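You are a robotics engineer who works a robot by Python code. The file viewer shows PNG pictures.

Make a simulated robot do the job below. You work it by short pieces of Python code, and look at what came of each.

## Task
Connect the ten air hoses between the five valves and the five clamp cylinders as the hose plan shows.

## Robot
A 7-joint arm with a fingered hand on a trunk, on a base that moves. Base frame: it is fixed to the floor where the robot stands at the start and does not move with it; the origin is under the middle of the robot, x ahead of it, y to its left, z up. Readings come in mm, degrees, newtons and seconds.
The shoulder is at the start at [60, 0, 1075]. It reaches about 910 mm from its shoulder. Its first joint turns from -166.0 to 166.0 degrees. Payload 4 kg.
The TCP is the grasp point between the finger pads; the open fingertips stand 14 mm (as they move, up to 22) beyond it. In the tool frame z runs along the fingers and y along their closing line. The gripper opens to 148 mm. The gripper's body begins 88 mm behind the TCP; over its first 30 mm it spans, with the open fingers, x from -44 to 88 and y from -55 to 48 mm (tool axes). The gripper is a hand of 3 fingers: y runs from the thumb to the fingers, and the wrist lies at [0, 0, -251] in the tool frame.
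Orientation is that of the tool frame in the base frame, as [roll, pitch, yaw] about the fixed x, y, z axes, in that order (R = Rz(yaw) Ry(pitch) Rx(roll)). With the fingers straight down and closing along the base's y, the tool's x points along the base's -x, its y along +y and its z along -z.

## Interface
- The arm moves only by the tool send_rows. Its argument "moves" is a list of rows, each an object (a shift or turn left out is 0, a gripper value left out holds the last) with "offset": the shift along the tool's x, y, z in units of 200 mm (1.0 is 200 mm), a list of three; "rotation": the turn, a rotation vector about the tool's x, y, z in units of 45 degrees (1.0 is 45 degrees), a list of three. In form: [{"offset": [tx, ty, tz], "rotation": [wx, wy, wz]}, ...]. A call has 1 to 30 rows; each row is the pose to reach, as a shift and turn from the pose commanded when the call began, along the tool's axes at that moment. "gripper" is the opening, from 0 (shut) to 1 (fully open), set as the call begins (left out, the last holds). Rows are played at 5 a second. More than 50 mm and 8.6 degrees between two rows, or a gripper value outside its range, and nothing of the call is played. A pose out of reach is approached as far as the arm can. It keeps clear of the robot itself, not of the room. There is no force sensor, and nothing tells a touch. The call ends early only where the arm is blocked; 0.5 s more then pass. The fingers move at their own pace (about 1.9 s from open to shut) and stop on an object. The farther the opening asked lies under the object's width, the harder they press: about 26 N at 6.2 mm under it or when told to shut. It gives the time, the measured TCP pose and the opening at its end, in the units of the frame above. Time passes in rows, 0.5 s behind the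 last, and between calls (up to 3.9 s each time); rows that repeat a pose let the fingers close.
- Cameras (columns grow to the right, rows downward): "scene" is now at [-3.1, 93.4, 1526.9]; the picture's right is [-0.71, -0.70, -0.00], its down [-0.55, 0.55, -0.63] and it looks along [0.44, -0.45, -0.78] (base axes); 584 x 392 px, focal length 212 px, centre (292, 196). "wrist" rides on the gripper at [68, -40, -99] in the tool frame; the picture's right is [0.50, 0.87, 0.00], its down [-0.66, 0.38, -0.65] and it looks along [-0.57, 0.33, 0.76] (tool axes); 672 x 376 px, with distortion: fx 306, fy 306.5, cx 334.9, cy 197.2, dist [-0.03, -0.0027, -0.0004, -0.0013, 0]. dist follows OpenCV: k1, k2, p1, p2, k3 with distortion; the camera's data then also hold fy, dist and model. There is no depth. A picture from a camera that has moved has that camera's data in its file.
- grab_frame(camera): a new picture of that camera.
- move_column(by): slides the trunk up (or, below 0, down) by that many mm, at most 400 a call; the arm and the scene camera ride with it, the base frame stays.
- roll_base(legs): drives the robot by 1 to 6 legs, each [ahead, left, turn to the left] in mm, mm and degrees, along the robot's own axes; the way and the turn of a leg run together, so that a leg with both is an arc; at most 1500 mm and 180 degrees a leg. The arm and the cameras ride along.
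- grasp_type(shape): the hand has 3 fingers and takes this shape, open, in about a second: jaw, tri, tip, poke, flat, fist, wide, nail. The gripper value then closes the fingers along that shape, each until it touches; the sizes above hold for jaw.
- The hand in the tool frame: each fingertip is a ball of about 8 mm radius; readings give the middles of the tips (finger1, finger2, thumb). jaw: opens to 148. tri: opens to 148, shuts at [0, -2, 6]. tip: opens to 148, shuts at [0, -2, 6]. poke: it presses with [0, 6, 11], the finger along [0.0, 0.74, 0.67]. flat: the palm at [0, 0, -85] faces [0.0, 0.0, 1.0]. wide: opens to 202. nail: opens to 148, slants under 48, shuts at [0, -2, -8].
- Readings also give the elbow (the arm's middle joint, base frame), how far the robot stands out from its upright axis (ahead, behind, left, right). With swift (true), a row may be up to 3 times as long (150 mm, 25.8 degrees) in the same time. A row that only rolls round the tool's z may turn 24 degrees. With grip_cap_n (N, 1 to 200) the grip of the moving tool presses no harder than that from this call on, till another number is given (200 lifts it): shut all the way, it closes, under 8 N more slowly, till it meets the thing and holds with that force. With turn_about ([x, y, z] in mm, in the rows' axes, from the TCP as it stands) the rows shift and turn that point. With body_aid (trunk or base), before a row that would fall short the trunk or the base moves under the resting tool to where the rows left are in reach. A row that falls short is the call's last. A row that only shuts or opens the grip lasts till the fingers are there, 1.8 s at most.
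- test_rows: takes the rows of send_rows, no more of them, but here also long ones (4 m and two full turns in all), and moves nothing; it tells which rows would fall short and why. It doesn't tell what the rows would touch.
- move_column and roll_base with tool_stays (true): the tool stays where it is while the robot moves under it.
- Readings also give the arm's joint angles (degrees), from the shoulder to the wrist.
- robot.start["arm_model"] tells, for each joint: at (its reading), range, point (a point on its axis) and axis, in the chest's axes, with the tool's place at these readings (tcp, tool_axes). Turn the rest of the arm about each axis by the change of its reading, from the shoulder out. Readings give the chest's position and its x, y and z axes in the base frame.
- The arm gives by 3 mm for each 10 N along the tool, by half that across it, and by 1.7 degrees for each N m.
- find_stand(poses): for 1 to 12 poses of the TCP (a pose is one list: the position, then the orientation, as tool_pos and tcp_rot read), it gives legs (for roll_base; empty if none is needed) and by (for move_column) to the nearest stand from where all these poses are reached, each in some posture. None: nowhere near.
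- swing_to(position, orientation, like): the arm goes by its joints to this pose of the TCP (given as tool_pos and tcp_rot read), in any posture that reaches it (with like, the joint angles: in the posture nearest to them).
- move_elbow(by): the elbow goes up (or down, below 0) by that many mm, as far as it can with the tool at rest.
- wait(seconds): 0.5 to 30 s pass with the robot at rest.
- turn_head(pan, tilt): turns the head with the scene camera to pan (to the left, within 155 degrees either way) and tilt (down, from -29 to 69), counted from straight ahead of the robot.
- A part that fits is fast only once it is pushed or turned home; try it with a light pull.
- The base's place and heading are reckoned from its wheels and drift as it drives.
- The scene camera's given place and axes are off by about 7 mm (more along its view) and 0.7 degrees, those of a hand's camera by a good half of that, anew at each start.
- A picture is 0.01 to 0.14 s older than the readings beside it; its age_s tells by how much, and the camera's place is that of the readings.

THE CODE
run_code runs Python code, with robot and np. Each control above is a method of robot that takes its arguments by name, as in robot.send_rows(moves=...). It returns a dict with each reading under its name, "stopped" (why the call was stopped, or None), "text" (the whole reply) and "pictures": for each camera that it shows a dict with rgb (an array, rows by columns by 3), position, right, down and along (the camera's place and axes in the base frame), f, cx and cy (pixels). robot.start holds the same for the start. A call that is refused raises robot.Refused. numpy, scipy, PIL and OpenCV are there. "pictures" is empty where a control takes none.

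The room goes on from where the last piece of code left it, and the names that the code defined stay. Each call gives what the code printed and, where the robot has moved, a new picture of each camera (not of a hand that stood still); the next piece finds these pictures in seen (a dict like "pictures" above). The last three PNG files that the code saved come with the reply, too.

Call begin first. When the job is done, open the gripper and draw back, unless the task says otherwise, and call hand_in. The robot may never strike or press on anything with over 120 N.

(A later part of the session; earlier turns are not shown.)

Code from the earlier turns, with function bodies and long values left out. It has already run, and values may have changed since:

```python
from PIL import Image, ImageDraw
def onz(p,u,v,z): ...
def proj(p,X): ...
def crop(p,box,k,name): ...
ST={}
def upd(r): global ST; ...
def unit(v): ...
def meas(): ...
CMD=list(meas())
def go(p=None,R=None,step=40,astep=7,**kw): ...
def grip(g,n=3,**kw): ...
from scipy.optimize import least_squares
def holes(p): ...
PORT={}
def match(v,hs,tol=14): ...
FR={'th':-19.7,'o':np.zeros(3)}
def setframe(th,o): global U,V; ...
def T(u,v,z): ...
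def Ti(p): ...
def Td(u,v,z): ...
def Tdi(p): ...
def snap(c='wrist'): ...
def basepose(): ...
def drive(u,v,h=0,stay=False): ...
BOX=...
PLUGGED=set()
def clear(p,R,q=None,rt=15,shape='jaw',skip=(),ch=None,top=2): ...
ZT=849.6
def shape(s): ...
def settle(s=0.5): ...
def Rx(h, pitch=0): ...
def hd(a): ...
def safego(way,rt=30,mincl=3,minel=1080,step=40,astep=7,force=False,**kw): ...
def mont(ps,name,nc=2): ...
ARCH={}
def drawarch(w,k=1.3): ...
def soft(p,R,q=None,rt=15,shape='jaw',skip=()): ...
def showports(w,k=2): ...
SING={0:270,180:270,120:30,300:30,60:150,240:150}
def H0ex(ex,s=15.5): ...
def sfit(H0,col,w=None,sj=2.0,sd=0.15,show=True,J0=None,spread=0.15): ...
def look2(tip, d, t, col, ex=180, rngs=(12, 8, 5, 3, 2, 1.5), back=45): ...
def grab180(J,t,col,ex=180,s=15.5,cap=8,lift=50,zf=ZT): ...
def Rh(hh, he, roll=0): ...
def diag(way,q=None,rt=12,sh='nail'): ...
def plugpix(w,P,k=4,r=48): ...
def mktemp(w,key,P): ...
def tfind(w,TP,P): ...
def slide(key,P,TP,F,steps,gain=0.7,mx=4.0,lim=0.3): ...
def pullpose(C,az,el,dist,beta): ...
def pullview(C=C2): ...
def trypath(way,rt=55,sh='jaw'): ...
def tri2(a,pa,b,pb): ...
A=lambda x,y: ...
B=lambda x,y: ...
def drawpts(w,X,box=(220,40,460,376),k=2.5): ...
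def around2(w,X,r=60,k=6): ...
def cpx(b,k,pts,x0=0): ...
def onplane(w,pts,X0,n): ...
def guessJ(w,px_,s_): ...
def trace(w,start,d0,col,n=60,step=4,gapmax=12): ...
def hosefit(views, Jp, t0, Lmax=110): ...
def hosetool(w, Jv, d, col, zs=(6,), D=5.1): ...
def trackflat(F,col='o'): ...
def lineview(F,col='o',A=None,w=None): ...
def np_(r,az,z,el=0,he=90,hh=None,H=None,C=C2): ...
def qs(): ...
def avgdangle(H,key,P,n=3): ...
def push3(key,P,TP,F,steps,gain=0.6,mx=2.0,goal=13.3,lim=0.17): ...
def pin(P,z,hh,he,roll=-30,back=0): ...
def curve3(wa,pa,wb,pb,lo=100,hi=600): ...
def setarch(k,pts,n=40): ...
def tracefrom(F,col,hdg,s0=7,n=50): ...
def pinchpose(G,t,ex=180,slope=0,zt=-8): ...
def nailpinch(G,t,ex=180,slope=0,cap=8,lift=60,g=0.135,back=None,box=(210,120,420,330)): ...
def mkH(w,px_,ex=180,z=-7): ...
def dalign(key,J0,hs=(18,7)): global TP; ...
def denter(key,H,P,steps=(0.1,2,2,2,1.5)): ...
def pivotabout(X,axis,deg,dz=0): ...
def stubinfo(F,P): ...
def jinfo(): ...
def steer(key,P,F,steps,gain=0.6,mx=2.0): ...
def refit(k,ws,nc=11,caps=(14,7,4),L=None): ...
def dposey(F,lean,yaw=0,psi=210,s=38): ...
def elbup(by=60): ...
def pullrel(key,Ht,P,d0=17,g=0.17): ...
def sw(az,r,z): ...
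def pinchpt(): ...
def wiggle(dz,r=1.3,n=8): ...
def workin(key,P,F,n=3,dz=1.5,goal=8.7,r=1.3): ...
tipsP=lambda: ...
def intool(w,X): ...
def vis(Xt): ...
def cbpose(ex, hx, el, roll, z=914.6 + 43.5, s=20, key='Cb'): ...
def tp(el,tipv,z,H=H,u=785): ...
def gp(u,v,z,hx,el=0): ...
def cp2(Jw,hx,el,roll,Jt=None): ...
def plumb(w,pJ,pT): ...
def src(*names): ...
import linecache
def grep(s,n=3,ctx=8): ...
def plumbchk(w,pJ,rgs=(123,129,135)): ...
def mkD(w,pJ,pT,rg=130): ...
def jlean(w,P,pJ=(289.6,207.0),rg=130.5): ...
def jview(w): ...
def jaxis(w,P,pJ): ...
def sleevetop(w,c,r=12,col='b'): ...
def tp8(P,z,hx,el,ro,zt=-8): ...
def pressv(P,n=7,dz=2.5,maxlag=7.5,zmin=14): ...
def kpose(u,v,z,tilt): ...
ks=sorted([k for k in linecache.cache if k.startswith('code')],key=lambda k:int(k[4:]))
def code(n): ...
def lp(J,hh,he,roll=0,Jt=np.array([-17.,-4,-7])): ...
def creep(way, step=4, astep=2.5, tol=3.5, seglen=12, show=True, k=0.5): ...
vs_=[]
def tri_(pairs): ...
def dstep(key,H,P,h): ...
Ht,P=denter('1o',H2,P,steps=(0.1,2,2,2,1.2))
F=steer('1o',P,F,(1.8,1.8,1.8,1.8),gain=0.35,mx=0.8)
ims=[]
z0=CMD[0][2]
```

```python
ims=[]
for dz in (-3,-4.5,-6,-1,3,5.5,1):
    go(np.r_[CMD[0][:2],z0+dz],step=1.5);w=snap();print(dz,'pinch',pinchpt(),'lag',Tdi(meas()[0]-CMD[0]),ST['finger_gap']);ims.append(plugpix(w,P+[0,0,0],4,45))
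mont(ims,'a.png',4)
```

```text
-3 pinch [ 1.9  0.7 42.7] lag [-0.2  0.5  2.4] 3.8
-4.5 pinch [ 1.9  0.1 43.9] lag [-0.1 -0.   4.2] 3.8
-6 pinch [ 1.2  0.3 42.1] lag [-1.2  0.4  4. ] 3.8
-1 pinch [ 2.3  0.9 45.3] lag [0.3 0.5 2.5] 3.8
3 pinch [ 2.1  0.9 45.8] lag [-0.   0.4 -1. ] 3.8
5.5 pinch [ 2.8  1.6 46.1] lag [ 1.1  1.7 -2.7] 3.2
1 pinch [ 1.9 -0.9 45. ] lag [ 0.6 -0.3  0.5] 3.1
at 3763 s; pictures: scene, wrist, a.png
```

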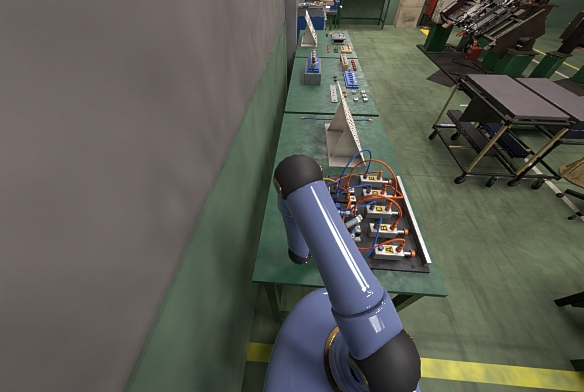

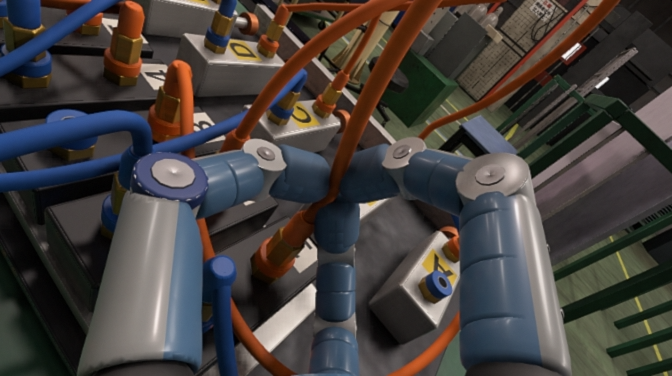

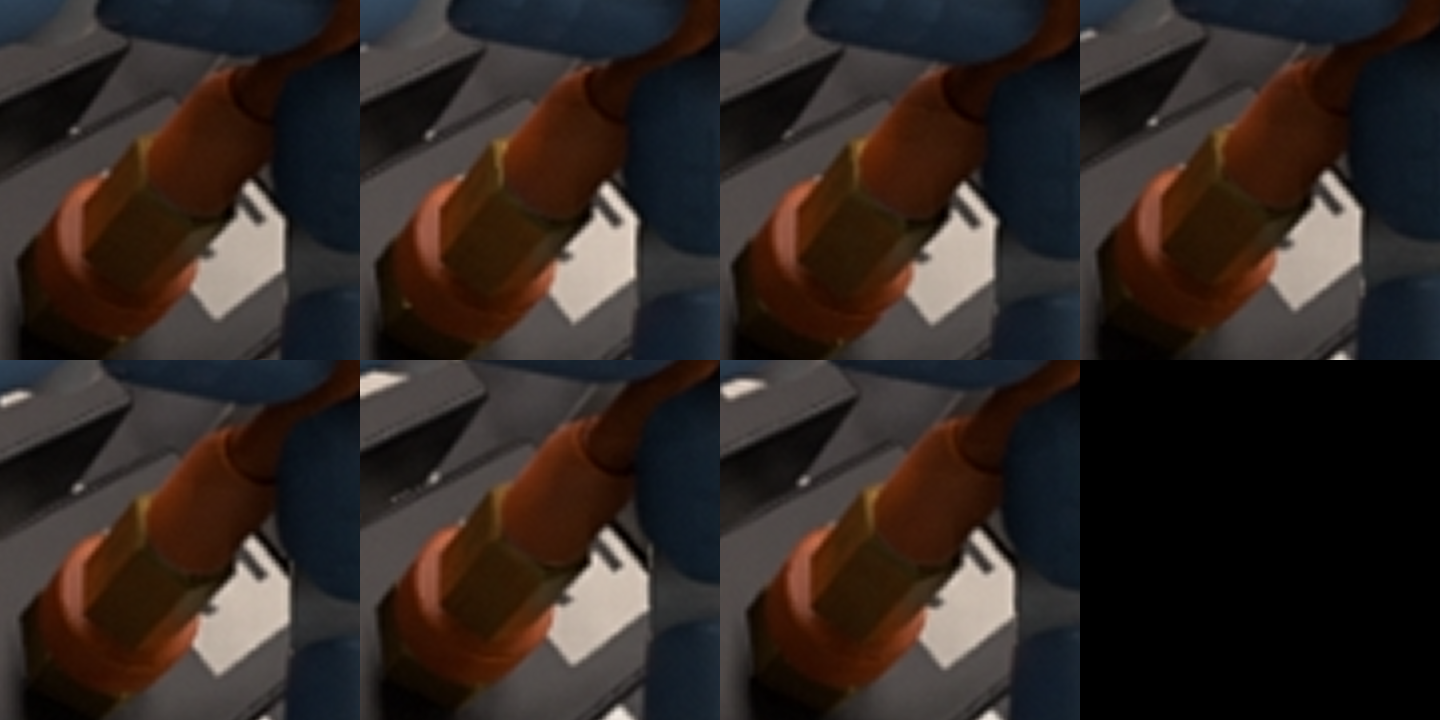

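```python
PLUGGED.add('1o');print(grip(0.13,n=4));w=snap()
c=CMD[0].copy();R=CMD[1].copy();z=R[:,2]
way=[(c-6*z+Td(0,0,10),R),(c-25*z+Td(0,0,28),R),(c-55*z+Td(0,-10,45),R)]
diag(way,rt=18);creep(way,step=5,seglen=14);settle();qs();crop(snap('scene'),(250,130,450,300),5,'a.png')
```

```text
(19.7, [[15.3, 9.7, -8.2], [-16.5, 8.1, -7.4], [0.3, -17.5, -7.7]])
[573. 344. 973.] wr [770. 498. 988.] [-33, 54, -2, 132, -97, 85, -86] err 0 (0.6, '1o', 13) [(17, 'Db2b', 31), (18, 'Ao3o', 19)]
[588. 356. 992.] wr [ 785.  510. 1007.] [-35, 50, -1, 134, -94, 86, -88] err 0 (22.4, '1o', 14) [(34, 'Bb1b', 19), (36, 'Db2b', 31)]
[ 611.  364. 1011.] wr [ 809.  518. 1026.] [-38, 47, 2, 134, -89, 88, -92] err 0 (39.4, '1b', 15) [(45, 'Bb1b', 15), (55, 'Db2b', 29)]
at [ 611.  364. 1011.] ok True
[-38, 47, 1, 134, -89, 88, -92] gap 19.5
at 3770 s; pictures: scene, wrist, c.png, a.png
```

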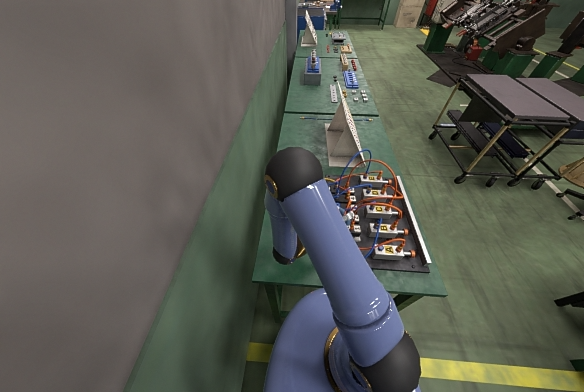

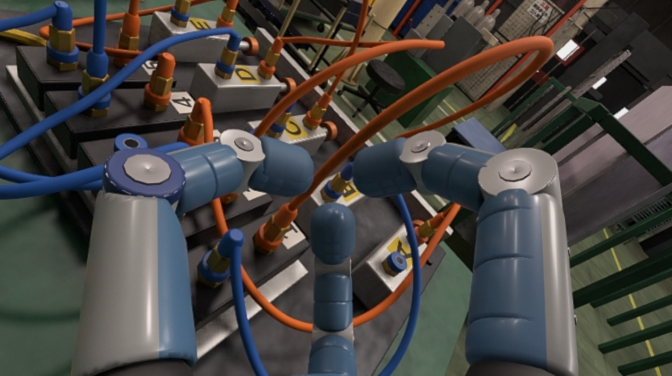

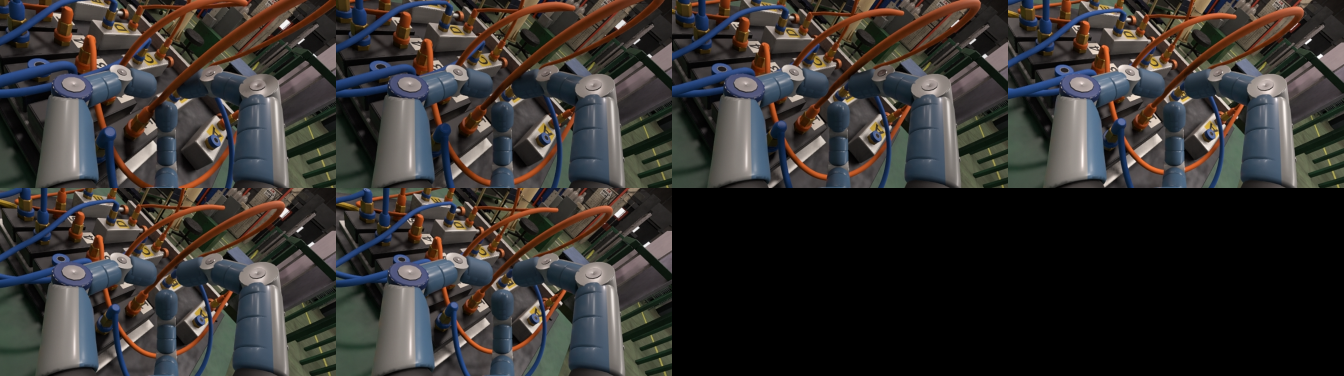

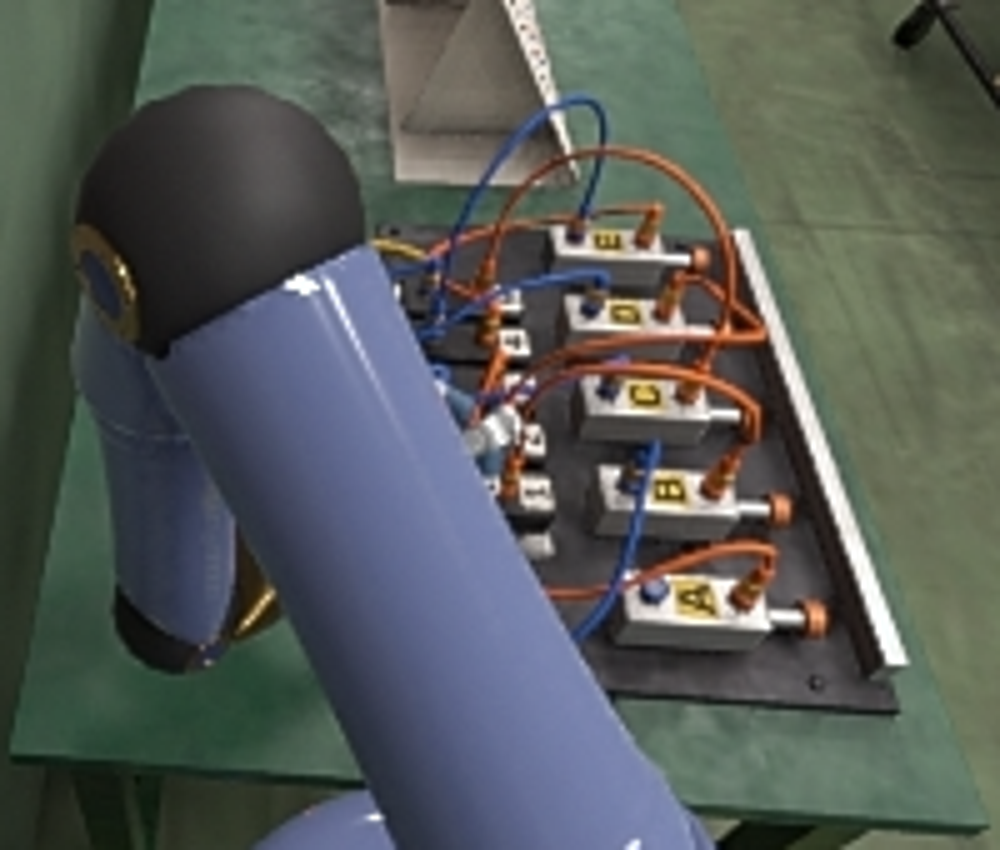

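```python
setarch('Bo1o',[(419,335,944),(415,340,985),(440,360,1060),(500,372,1090),(555,360,1045),(575,345,944)])
safego([(T(690,390,1060),Rh(35,35,0)),(T(700,400,1140),Rx(hd(190),0))],20,step=20,astep=5);elbup(40);shape('jaw');grip(0.9,n=3)
vs_=[]
for pt,a in (((470,440,1180),135),((540,440,1170),75),((680,400,1120),10),((690,330,1090),-20)):
    safego([(T(*pt),Rx(hd(a),0))],75,step=25,astep=7);settle();vs_.append(snap())
vs_.append(snap('scene'))
for k in ('Bo1o','Ao3o','Bb1b','Do2o','Db2b','Cb5b'): refit(k,vs_,caps=(20,10,5) if k in ('Bo1o',) else (8,4))
mont([drawarch(w_,1) for w_ in vs_[:4]],'a.png',2);qs();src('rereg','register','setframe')
```

```text
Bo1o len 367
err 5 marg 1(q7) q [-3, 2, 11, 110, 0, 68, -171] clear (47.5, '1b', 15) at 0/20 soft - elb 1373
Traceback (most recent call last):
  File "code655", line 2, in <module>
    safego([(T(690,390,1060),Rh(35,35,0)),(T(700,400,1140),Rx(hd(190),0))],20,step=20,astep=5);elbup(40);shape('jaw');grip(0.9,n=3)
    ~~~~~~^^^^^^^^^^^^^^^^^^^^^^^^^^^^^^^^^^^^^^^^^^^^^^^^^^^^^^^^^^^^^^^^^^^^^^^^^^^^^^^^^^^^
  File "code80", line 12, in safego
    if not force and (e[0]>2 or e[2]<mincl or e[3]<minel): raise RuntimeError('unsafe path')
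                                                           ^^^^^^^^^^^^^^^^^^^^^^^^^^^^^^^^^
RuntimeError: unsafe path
at 3770 s; pictures: none, as the robot has not moved
```

```python
safego([(T(690,385,1060),Rh(25,35,10)),(T(720,360,1140),Rx(hd(160),0))],20,step=20,astep=5);elbup(40);shape('jaw');grip(0.9,n=3)
vs_=[]
for pt,a in (((470,400,1190),130),((540,400,1180),75),((680,400,1130),10),((710,320,1090),-20)):
    safego([(T(*pt),Rx(hd(a),0))],75,step=25,astep=7);settle();vs_.append(snap())
vs_.append(snap('scene'))
for k in ('Bo1o','Ao3o','Bb1b','Do2o','Db2b','Cb5b'): refit(k,vs_,caps=(20,10,5) if k in ('Bo1o',) else (8,4))
mont([drawarch(w_,1) for w_ in vs_[:4]],'a.png',2);qs();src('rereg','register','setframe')
```

```text
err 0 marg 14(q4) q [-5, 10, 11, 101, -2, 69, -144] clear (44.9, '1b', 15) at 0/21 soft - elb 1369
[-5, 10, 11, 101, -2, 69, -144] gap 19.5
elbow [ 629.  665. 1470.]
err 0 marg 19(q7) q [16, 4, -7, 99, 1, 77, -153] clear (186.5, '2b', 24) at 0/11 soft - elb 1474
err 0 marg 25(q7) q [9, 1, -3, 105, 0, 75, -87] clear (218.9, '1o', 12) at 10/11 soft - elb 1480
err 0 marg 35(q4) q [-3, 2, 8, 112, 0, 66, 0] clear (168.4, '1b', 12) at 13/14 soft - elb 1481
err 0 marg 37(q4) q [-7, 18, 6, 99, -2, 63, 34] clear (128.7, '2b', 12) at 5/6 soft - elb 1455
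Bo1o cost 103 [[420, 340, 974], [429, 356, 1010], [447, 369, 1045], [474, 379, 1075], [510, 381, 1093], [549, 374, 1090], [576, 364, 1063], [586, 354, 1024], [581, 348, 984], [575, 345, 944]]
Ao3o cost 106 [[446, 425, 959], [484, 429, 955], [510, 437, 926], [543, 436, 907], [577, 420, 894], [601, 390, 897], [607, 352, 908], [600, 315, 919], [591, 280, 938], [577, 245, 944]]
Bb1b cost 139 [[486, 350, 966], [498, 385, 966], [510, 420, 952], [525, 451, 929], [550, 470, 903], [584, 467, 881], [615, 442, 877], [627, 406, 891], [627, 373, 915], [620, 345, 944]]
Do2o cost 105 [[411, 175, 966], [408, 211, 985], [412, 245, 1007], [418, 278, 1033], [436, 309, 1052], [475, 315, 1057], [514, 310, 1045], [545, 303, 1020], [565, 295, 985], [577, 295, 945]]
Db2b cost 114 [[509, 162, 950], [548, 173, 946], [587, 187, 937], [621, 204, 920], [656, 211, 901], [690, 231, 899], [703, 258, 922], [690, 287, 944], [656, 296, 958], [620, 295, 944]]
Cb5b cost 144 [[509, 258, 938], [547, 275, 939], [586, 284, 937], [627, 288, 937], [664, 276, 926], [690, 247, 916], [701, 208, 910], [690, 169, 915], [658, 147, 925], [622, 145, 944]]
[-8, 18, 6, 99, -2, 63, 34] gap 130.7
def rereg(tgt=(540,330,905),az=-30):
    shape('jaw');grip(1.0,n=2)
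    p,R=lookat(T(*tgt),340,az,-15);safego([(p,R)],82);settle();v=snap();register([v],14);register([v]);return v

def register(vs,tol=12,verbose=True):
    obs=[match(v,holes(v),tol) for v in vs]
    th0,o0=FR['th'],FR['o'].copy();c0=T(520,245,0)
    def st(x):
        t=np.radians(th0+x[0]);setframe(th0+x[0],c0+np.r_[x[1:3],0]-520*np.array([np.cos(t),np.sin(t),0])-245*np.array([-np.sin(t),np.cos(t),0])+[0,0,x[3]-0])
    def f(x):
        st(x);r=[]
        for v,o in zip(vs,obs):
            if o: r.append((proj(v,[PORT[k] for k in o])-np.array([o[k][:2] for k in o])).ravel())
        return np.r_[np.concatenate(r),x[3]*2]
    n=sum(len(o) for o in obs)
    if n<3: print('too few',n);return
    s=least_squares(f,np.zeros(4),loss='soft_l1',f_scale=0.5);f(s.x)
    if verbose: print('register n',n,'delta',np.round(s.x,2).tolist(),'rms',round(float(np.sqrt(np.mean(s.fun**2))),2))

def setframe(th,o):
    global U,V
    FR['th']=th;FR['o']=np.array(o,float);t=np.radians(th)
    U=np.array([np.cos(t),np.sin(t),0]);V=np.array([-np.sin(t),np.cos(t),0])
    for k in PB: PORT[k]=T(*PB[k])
at 3789 s; pictures: scene, wrist, a.png
```

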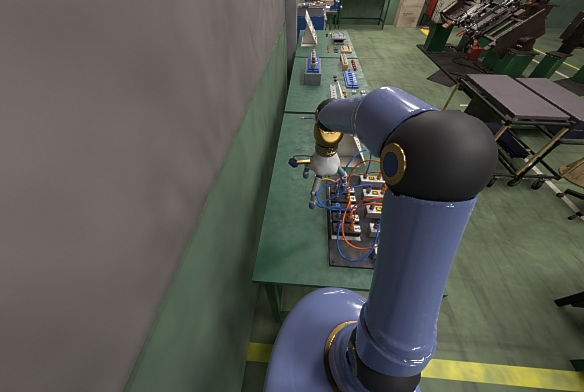

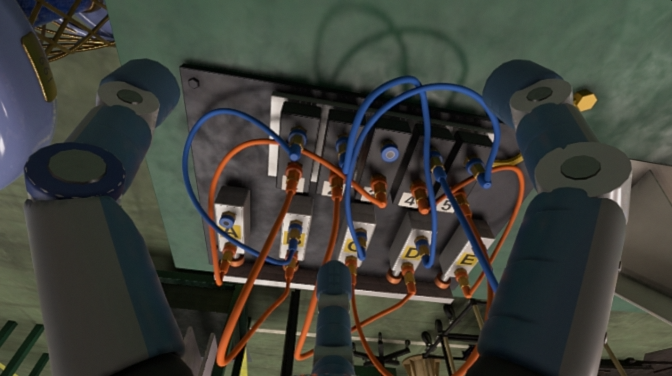

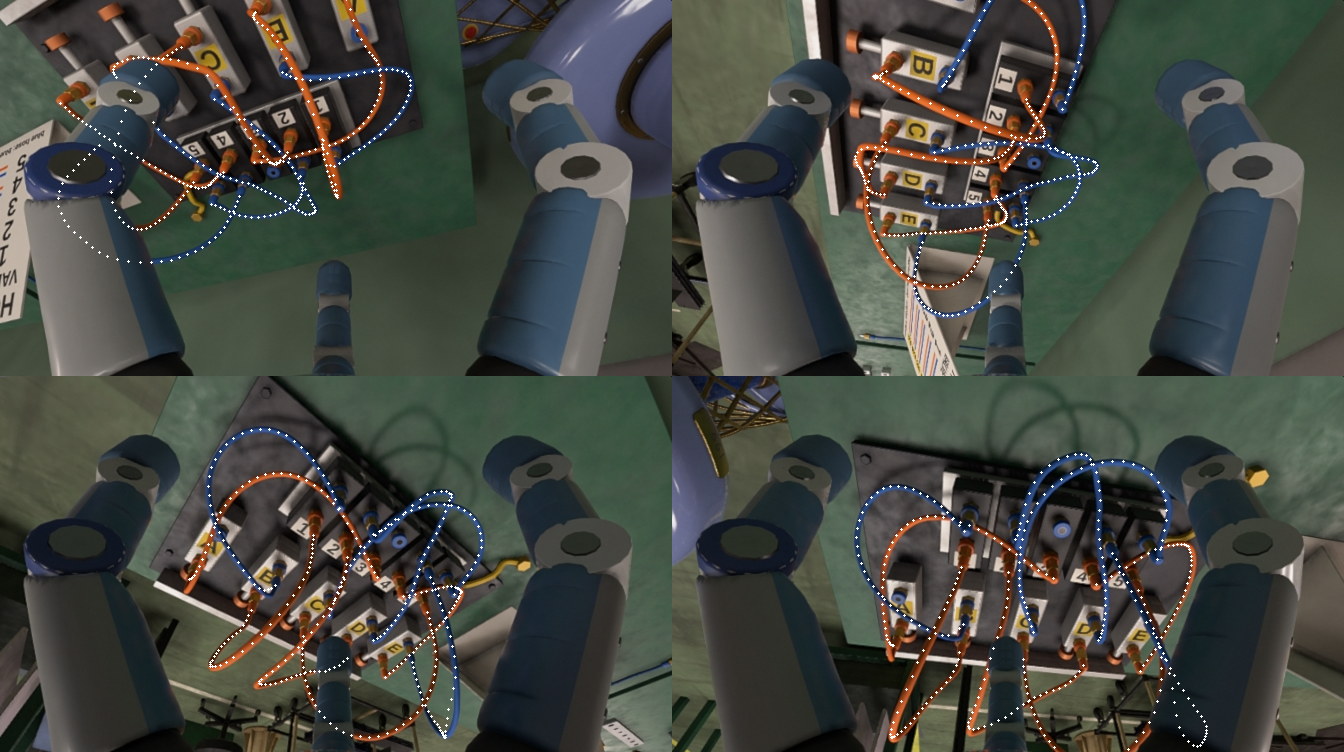

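```python
for key in ('Ab','3b'):
    Pk=PORT[key]+Td(-2,0,0)
    for hh in ((30,45,60,75,90,105,120,135,150) if key=='Ab' else (-20,-10,0,10,20,30,45)):
        o=[]
        for he,z_ in ((0,32),(12,32),(0,60)):
            p_,R_=lp(Pk+[0,0,z_],hh,he,5,np.array([-17.,-3,-6]));o+=[clear(p_,R_,None,12,'nail',skip=(key,),top=1)[0],soft(p_,R_,None,12,'nail')[0]]
        print(key,hh,o)
    X=Ti(Pk)
    for k,Q_ in ARCH.items():
        d_=np.linalg.norm(Q_[:,:2]-X[:2],axis=1);i=d_.argmin()
        if d_[i]<60: print('   ',k,round(d_[i]),Q_[i].round())
print(BOX)
```

```text
Ab 30 [(16.9, 'cylA', 18), (-5, 'Bb1b', 27), (23.2, 'cylA', 18), (-2, 'Ao3o', 12), (38.7, 'cylA', 19), (5, 'Ao3o', 14)]
Ab 45 [(18.1, 'cylA', 18), (-2, 'Ao3o', 12), (24.2, 'cylA', 17), (-3, 'Ao3o', 12), (39.7, 'Ao', 15), (4, 'Ao3o', 14)]
Ab 60 [(17.7, 'cylA', 18), (-3, 'Ao3o', 12), (23.9, 'cylA', 17), (-3, 'Ao3o', 12), (34.6, 'Ao', 15), (3, 'Ao3o', 14)]
Ab 75 [(15.8, 'cylA', 18), (-3, 'Ao3o', 12), (22.9, 'cylA', 17), (-3, 'Ao3o', 12), (30.0, 'Ao', 15), (0, 'Ao3o', 14)]
Ab 90 [(13.2, 'cylA', 18), (-3, 'Ao3o', 12), (20.8, 'cylA', 18), (-3, 'Ao3o', 12), (24.2, 'Ao', 17), (-4, 'Ao3o', 15)]
Ab 105 [(8.0, 'cylA', 19), (-2, 'Ao3o', 12), (17.4, 'Ao', 18), (-2, 'Ao3o', 12), (15.8, 'Ao', 18), (-7, 'Ao3o', 15)]
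Ab 120 [(4.7, 'cylA', 19), (-2, 'Ao3o', 24), (7.0, 'Ao', 19), (-1, 'Ao3o', 12), (5.2, 'Ao', 19), (-8, 'Ao3o', 15)]
Ab 135 [(-3.8, 'Ao', 19), (-1, 'Ao3o', 24), (-5.0, 'Ao', 19), (-2, 'Ao3o', 24), (-3.8, 'Ao', 19), (-7, 'Ao3o', 17)]
Ab 150 [(-15.7, 'Ao', 21), (-1, 'Ao3o', 24), (-13.1, 'Ao', 21), (-2, 'Ao3o', 24), (-11.5, 'Ao', 21), (-8, 'Ao3o', 21)]
    Ao3o 6 [484. 429. 955.]
    Bb1b 30 [507. 412. 956.]
    Bo1o 45 [ 482.  380. 1081.]
3b -20 [(8.8, '4b', 30), (-7, 'Cb5b', 21), (12.5, '4b', 29), (-5, 'Eb4b', 30), (22.1, '2b', 15), (-1, 'Eb4b', 30)]
3b -10 [(9.9, 'valves', 19), (-12, 'Cb5b', 21), (12.8, '4b', 29), (-6, 'Cb5b', 19), (19.2, '2b', 17), (7, 'Cb5b', 19)]
3b 0 [(7.5, 'valves', 19), (-11, 'Cb5b', 21), (14.0, '2b', 15), (-9, 'Cb5b', 19), (14.7, '2b', 17), (2, 'Cb5b', 19)]
3b 10 [(5.4, 'valves', 19), (-6, 'Cb5b', 21), (10.2, '2b', 17), (-8, 'Cb5b', 19), (9.8, '2b', 18), (-4, 'Db2b', 22)]
3b 20 [(3.6, '2b', 18), (-8, 'Db2b', 36), (5.5, '2b', 18), (-6, 'Cb5b', 19), (3.8, '2b', 18), (-10, 'Db2b', 22)]
3b 30 [(-2.6, '2b', 19), (-9, 'Db2b', 36), (-1.2, '2b', 18), (-4, 'Cb5b', 18), (-2.6, '2b', 19), (-7, 'Db2b', 22)]
3b 45 [(-13.5, '2b', 19), (-4, 'Db2b', 36), (-12.1, '2b', 19), (-4, 'Cb5b', 18), (-13.5, '2b', 19), (-7, 'Cb5b', 19)]
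    Eb4b 50 [622. 195. 945.]
    Ao3o 40 [585. 263. 943.]
    Db2b 40 [629. 206. 915.]
    Cb5b 43 [617. 288. 937.]
{'table': ((270, 915), (-600, 545), (820, 850)), 'board': ((306, 660), (8, 482), (850, 858)), 'rail': ((312, 330), (30, 460), (858, 893)), 'valves': ((533, 646), (104, 382), (858, 900)), 'wall': ((975, 1200), (-3000, 3000), (0, 3000)), 'signbase': ((445, 640), (-492, -62), (850, 856)), 'supply': ((588, 660), (38, 112), (850, 885)), 'table2': ((270, 915), (-1900, -630), (820, 850)), 'cylA': ((402, 500), (408, 442), (858, 900)), 'padA': ((355, 402), (412, 438), (865, 892)), 'cylB': ((402, 500), (318, 352), (858, 900)), 'padB': ((355, 402), (322, 348), (865, 892)), 'cylC': ((402, 500), (228, 262), (858, 900)), 'padC': ((355, 402), (232, 258), (865, 892)), 'cylD': ((402, 500), (138, 172), (858, 900)), 'padD': ((355, 402), (142, 168), (865, 892)), 'cylE': ((402, 500), (48, 82), (858, 900)), 'padE': ((355, 402), (52, 78), (865, 892)), 'floor': ((-3000, 3000), (-3000, 3000), (-100, 0)), 'legR': ((280, 335), (-660, -540), (0, 820)), 'legL': ((280, 335), (480, 540), (0, 820)), 'apron': ((285, 900), (-590, 535), (760, 820)), 'supply2': ((660, 694), (26, 56), (850, 874)), 'post': ((686, 709), (13, 37), (850, 868))}
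at 3789 s; pictures: none, as the robot has not moved
```

```python
grip(0.15,n=4);s=snap('scene')
for px_ in ((432,137),(455,181),(520,187),(555,308),(560,210),(410,25),(444,297)): print(px_,Ti(onz(s,*px_,0)).round())
print(Ti(onz(s,303,119,856)).round(),Ti(onz(s,371,121,856)).round())
import re
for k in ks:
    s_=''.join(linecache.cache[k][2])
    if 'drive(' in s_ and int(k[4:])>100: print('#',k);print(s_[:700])
```

```text
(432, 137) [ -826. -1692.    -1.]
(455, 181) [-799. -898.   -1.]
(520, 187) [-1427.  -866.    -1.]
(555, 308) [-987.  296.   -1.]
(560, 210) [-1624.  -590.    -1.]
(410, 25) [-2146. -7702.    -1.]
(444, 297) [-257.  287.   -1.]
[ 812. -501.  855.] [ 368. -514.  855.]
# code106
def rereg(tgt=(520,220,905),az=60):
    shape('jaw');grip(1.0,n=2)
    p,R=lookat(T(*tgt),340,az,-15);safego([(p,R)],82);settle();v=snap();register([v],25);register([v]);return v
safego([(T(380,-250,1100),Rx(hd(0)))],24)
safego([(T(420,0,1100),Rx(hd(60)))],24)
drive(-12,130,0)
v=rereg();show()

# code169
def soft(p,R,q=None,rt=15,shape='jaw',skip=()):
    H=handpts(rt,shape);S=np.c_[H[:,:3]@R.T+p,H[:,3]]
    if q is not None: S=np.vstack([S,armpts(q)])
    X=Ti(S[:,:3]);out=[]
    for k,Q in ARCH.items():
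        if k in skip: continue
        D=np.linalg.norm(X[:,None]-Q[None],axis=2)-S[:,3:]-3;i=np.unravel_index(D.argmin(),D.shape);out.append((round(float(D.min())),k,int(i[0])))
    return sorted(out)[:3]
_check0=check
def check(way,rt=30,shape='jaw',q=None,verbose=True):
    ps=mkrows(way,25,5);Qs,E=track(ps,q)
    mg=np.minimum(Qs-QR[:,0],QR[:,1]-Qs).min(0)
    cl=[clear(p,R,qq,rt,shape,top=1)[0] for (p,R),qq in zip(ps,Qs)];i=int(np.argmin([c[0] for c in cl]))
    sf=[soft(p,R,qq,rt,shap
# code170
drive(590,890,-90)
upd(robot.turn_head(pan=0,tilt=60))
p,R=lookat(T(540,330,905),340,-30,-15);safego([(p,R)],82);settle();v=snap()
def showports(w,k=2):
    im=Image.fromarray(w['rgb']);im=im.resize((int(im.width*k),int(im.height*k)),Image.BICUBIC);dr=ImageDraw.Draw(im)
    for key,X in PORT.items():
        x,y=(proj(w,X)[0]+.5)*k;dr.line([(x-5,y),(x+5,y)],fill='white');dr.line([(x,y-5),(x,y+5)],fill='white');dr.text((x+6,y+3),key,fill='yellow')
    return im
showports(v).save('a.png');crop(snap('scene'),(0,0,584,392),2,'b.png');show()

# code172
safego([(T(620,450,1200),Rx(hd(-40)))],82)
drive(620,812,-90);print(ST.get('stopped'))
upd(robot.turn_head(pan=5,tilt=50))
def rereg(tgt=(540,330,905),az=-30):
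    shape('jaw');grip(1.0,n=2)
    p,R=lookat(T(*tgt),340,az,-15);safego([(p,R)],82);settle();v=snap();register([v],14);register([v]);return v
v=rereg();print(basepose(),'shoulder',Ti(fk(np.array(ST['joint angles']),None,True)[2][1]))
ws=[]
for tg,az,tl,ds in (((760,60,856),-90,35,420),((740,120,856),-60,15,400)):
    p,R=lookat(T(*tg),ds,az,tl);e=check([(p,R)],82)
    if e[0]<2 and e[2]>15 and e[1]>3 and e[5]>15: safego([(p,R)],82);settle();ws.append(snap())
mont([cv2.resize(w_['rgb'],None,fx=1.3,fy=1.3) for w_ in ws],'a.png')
at 3791 s; pictures: scene, wrist
```

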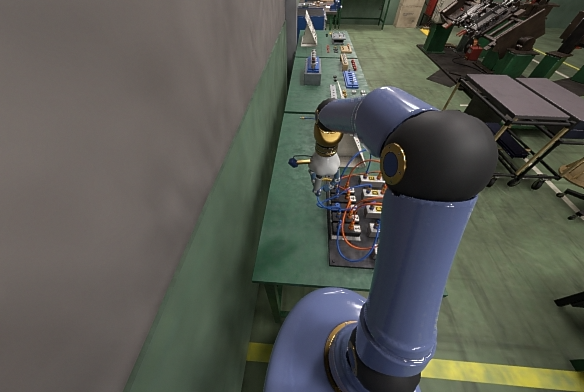

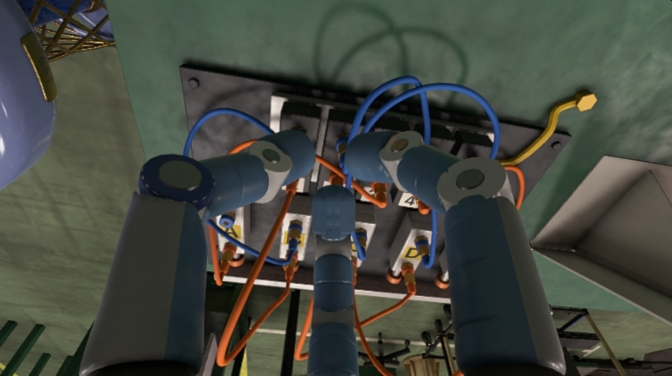

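```python
safego([(T(660,380,1200),Rx(hd(-50),0)),(T(620,400,1215),Rx(hd(-85),0))],20,step=30,astep=8);qs()
drive(600,900,-90);print(ST.get('stopped'))
drive(-80,900,0);print(ST.get('stopped'));upd(robot.turn_head(pan=-35,tilt=45));print(Ti(meas()[0]).round());settle()
```

```text
err 0 marg 34(q6) q [-3, -1, -3, 101, 0, 81, 85] clear (155.4, '1b', 12) at 0/13 soft - elb 1461
[-3, -1, -2, 101, 0, 80, 86] gap 22.8
base (array([593.8, 899.9]), np.float64(-89.9492141835918)) [504.0, 327.0, 334.0, 311.0]
None
base (array([-77.6, 904.4]), np.float64(-0.6492141835918019)) [504.0, 334.0, 334.0, 322.0]
None
[ 334.  901. 1215.]
at 3805 s; pictures: scene, wrist
```

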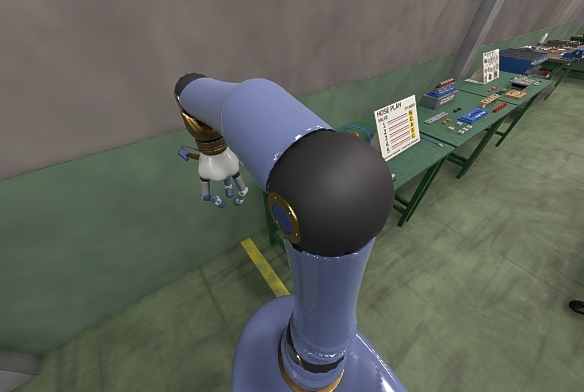

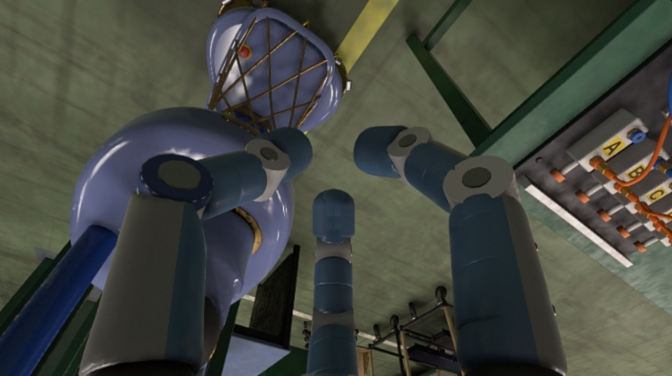

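```python
drive(-80,300,0);print(ST.get('stopped'));upd(robot.turn_head(pan=-25,tilt=50))
def reg2(v,tol=25,keys=('Ab','3b')):
    o={k:x for k,x in match(v,holes(v),tol).items() if k in keys};print({k:np.round(x[:2],1).tolist() for k,x in o.items()})
    if not o: return False
    th0=FR['th'];c0=T(550,335,0)
    def st(x):
        t=np.radians(th0+x[0]);setframe(th0+x[0],c0+np.r_[x[1:3],0]-550*np.array([np.cos(t),np.sin(t),0])-335*np.array([-np.sin(t),np.cos(t),0]))
    def f(x):
        st(x);return np.r_[((proj(v,[PORT[k] for k in o])-np.array([o[k][:2] for k in o]))/0.7).ravel(),x[0]/1.5]
    s=least_squares(f,np.zeros(3));f(s.x);print('delta',s.x.round(2),'res',s.fun.round(1));return True
FRleft=dict(th=FR['th'],o=FR['o'].copy())
safego([(T(400,330,1200),Rx(hd(70),0)),(T(430,340,1190),Rx(hd(130),0))],20,step=30,astep=8);grip(0.9,n=5);w=snap();showports(w).save('a.png');qs()
```

```text
base (array([-85.7, 300.5]), np.float64(-0.2492141835917998)) [504.0, 334.0, 319.0, 320.0]
None
err 0 marg 34(q6) q [1, 17, 9, 83, -3, 81, -33] clear (228.4, 'Bo', 24) at 26/27 soft - elb 1458
[2, 17, 9, 82, -3, 81, -32] gap 133.7
at 3817 s; pictures: scene, wrist, a.png
```

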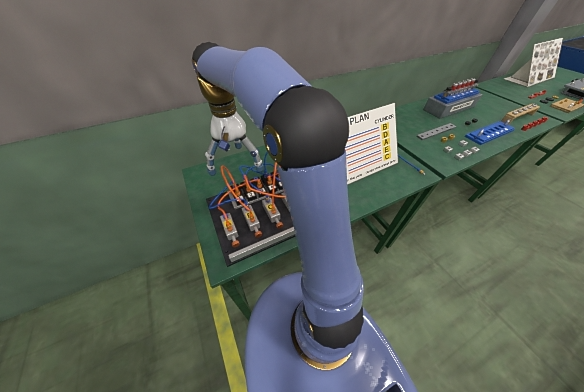

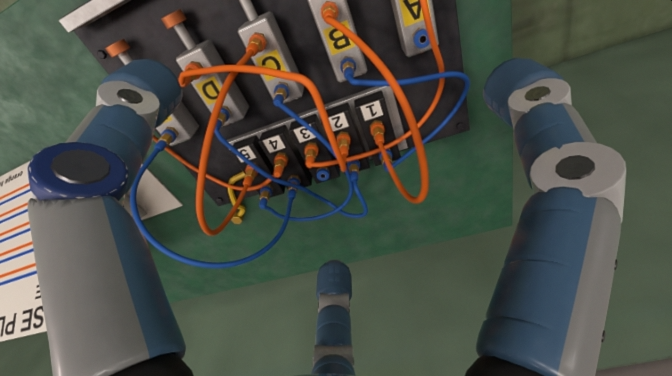

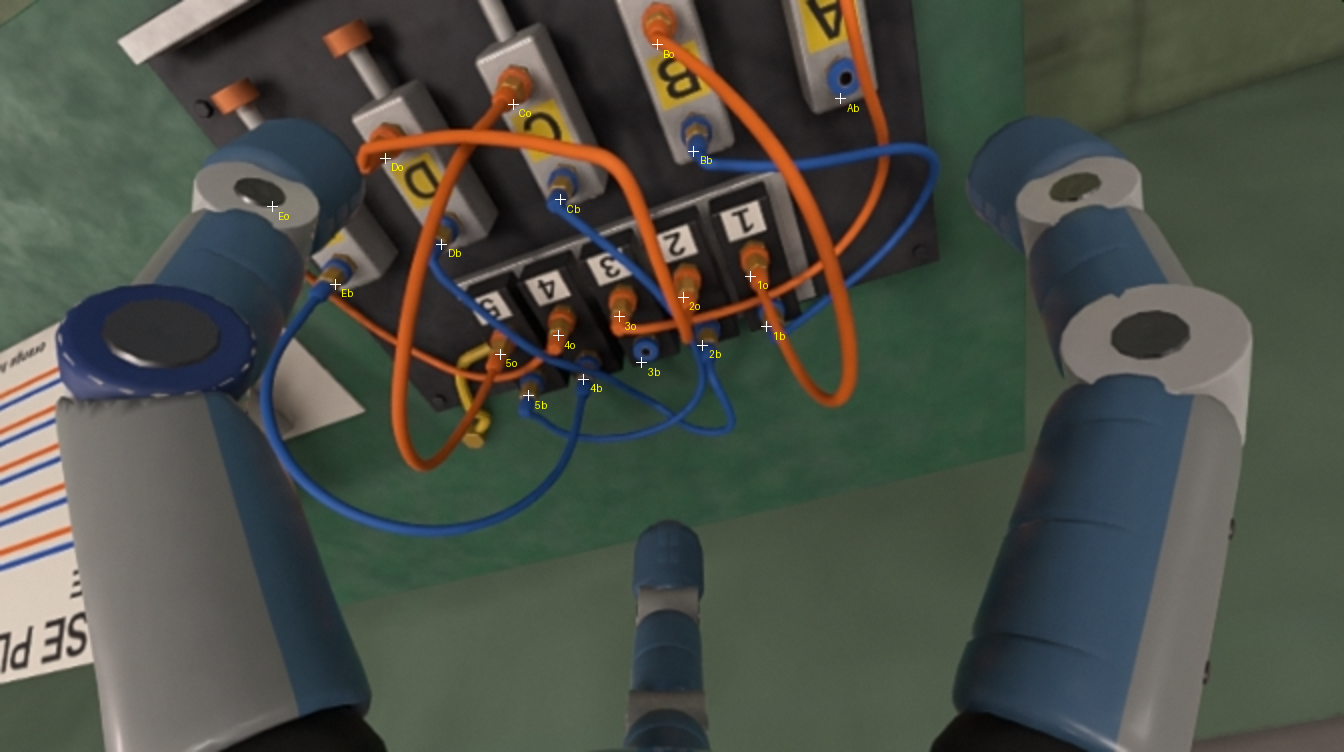

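```python
def reg2(v,px):
    hs=np.array([h[1:3] for h in holes(v) if h[0]=='b']).reshape(-1,2);o={}
    for k,p_ in px.items():
        p_=np.array(p_,float)
        if len(hs) and np.linalg.norm(hs-p_,axis=1).min()<3: p_=hs[np.linalg.norm(hs-p_,axis=1).argmin()]
        o[k]=p_
    th0=FR['th'];c0=T(550,335,0)
    def st(x):
        t=np.radians(th0+x[0]);setframe(th0+x[0],c0+np.r_[x[1:3],0]-550*np.array([np.cos(t),np.sin(t),0])-335*np.array([-np.sin(t),np.cos(t),0]))
    def f(x):
        st(x);return np.r_[((proj(v,[PORT[k] for k in o])-np.array(list(o.values())))/0.7).ravel(),x[0]/1.5]
    s=least_squares(f,np.zeros(3));f(s.x);print({k:x.round(1).tolist() for k,x in o.items()},'delta',s.x.round(2),'res',s.fun.round(1))
reg2(w,{'Ab':(422.3,39.2),'3b':(322.5,175.2)});print(basepose())
grip(0.16,n=4);safego([(T(350,300,1200),Rx(hd(70),0)),(T(340,280,1200),Rx(hd(0),0))],20,step=30,astep=8)
drive(-85,-400,0);print(ST.get('stopped'));upd(robot.turn_head(pan=-20,tilt=50));print(Ti(meas()[0]).round())
safego([(T(345,-520,1100),Rx(hd(-10),0)),(T(340,-530,1000),Rx(hd(-10),0))],20,step=30,astep=8);settle();qs()
```

```text
{'Ab': [422.3, 39.2], '3b': [322.4, 175.6]} delta [ 0.5 -6.5  7.9] res [ 0.2 -0.2 -0.3  0.5  0.3]
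(array([-77.4, 300.8]), np.float64(-0.7331735257390122))
err 0 marg 35(q6) q [3, -1, 1, 103, 0, 78, 87] clear (229.3, 'Bo', 24) at 0/26 soft - elb 1461
base (array([ -91.2, -415.7]), np.float64(-0.7331735257390122)) [512.0, 334.0, 309.0, 320.0]
None
[ 329. -434. 1201.]
err 0 marg 29(q4) q [11, 17, -6, 118, 3, 44, 80] clear (120.9, 'sign', 40) at 10/11 soft - elb 1457
[11, 17, -7, 119, 3, 44, 80] gap 23.6
at 3832 s; pictures: scene, wrist
```

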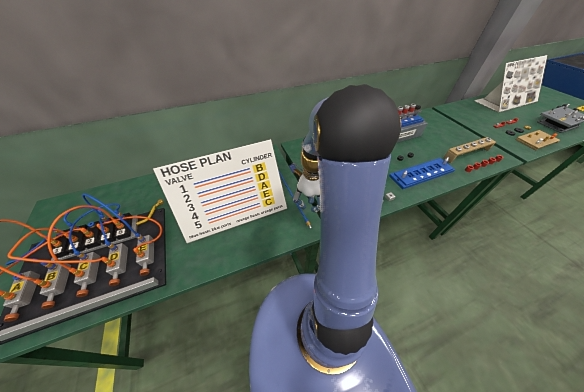

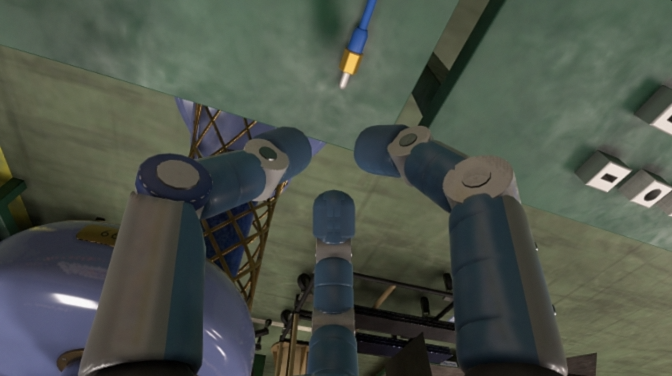

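```python
w=snap();s=snap('scene')
Image.fromarray(w['rgb']).resize((1344,752),Image.LANCZOS).save('a.png');Image.fromarray(s['rgb']).resize((1168,784),Image.LANCZOS).save('b.png')
tip0=onz(w,342,88,856);print(Ti(tip0),Ti(CMD[0]),basepose())
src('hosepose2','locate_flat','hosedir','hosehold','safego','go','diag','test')
print(SING)
```

```text
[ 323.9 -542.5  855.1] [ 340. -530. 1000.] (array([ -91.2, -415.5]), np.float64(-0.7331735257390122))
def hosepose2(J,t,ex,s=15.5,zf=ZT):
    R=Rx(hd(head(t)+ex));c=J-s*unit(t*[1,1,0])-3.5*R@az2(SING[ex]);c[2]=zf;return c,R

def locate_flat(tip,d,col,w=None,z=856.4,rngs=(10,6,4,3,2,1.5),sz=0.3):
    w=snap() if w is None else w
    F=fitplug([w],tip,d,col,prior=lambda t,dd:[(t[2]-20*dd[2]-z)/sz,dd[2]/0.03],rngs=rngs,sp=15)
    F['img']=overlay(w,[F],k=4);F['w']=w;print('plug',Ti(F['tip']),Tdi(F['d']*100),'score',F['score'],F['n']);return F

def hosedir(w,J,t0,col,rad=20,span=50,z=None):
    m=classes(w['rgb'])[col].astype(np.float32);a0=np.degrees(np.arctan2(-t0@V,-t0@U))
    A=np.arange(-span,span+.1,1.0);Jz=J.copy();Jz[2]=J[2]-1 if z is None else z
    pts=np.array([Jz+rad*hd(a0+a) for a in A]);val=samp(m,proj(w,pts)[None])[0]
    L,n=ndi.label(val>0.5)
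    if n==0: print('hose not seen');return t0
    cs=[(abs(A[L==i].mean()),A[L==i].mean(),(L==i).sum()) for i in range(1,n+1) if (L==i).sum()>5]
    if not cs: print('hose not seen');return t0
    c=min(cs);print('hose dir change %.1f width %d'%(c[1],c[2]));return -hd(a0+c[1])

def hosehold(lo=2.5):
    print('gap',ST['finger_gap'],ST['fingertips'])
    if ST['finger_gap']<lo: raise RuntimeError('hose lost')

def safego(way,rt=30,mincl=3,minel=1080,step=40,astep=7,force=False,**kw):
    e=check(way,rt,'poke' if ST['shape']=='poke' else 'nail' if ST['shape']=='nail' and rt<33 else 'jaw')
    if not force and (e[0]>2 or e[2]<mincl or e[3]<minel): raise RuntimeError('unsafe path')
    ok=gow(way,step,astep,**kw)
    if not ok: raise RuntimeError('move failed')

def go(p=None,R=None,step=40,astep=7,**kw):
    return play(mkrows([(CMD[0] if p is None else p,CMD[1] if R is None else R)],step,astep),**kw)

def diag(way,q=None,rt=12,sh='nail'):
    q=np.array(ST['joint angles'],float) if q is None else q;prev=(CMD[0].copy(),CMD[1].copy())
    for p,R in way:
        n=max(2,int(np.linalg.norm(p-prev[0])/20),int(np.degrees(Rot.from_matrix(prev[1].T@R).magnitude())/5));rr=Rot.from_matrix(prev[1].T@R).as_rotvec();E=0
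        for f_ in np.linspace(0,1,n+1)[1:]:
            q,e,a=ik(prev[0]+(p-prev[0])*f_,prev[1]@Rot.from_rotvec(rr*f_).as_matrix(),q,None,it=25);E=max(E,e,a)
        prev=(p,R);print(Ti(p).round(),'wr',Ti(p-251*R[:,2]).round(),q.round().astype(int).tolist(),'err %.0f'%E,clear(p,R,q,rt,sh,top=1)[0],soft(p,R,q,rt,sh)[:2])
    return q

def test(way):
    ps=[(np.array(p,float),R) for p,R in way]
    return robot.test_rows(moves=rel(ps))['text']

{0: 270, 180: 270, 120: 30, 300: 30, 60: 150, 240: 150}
at 3832 s; pictures: a.png, b.png
```

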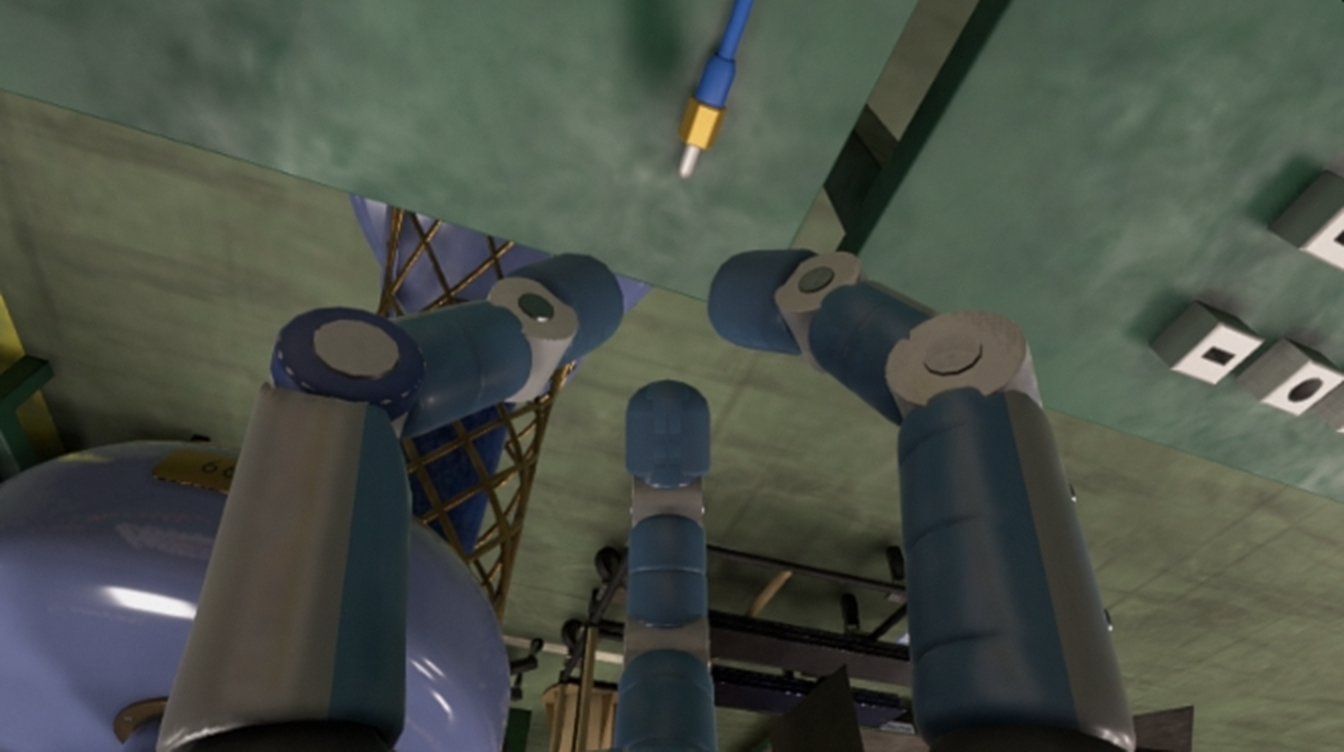

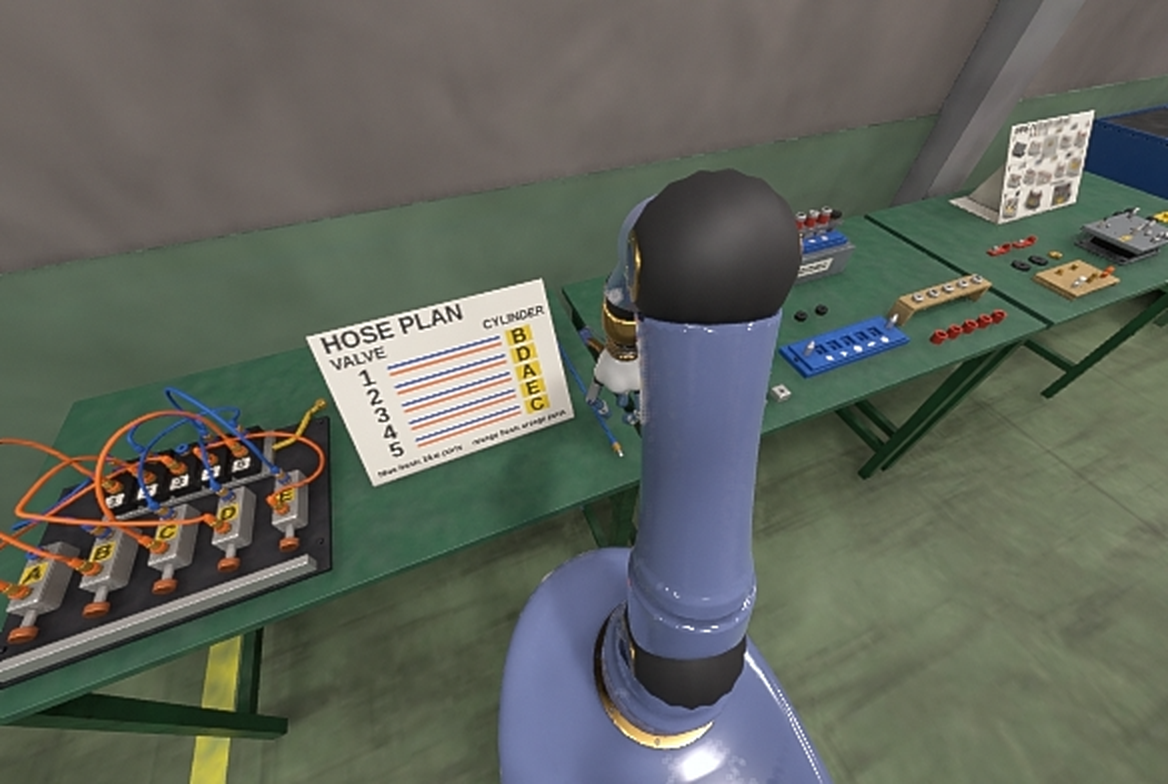

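```python
shape('nail');grip(0.16)
F,J,t=look2(tip0,hd(180),hd(180),'b')
Image.fromarray(F['img']).save('a.png')
```

```text
err 0 marg 24(q4) q [19, 33, -3, 123, 4, 24, 64] clear (29.6, 'table', 0) at 5/6 soft - elb 1410
plug [ 326.3 -543.1  856.9] [-99.9  -1.9   4. ] score 104.6 124
hose not seen
J [ 372.3 -542.2  855.1] t [-100.    0.    0.]
at 3838 s; pictures: scene, wrist, a.png
```

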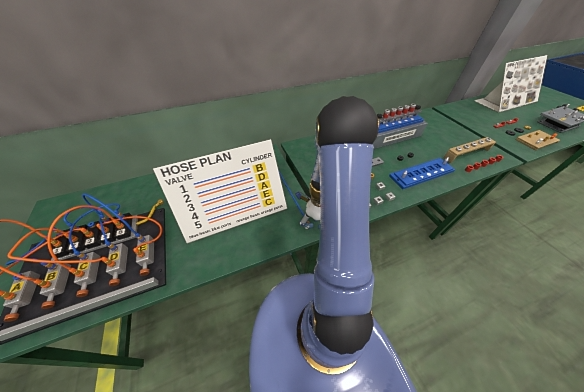

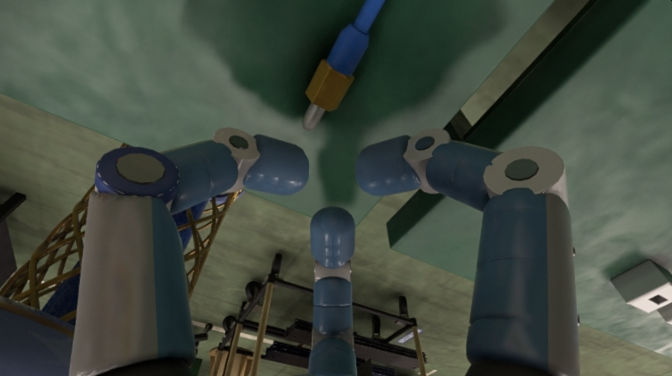

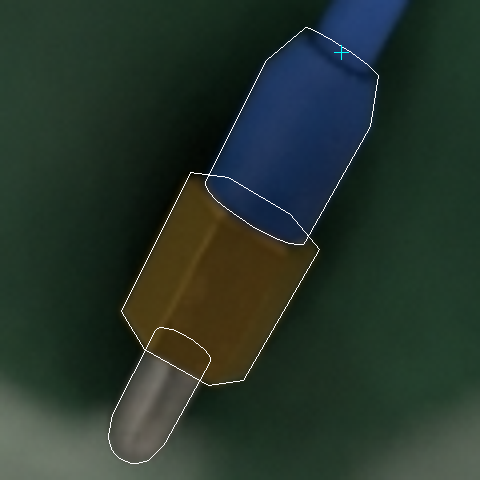

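```python
t=unit(F['d']*[1,1,0])
w2=grab180(J,t,'b',s=17,cap=7,lift=60,zf=ZT-1.0)
H=sfit(H0ex(180,17),'b',w2,sd=0.3)
Image.fromarray(H['img']).save('b.png')
```

```text
err 0 marg 28(q4) q [14, 40, -3, 110, 4, 30, 68] clear (18.2, 'table', 0) at 2/3 soft - elb 1381
closed 7.9 [[9.1, 5.8, -8.7], [-8.9, 6.5, -8.1], [-0.3, -12.0, -9.0]]
gap 6.7 [[9.6, 7.2, -7.8], [-7.9, 6.1, -8.9], [0.5, -10.7, -9.0]]
hold tip [-62.6  -7.2  -2.5] J [-16.8  -3.2  -4.5] d [-99.5  -8.6   4.3] world [-99.7   6.8  -4.1] score 53.1 64 sd [0.6 0.2 0.5] gap 6.7
at 3846 s; pictures: scene, wrist, a.png, b.png
```

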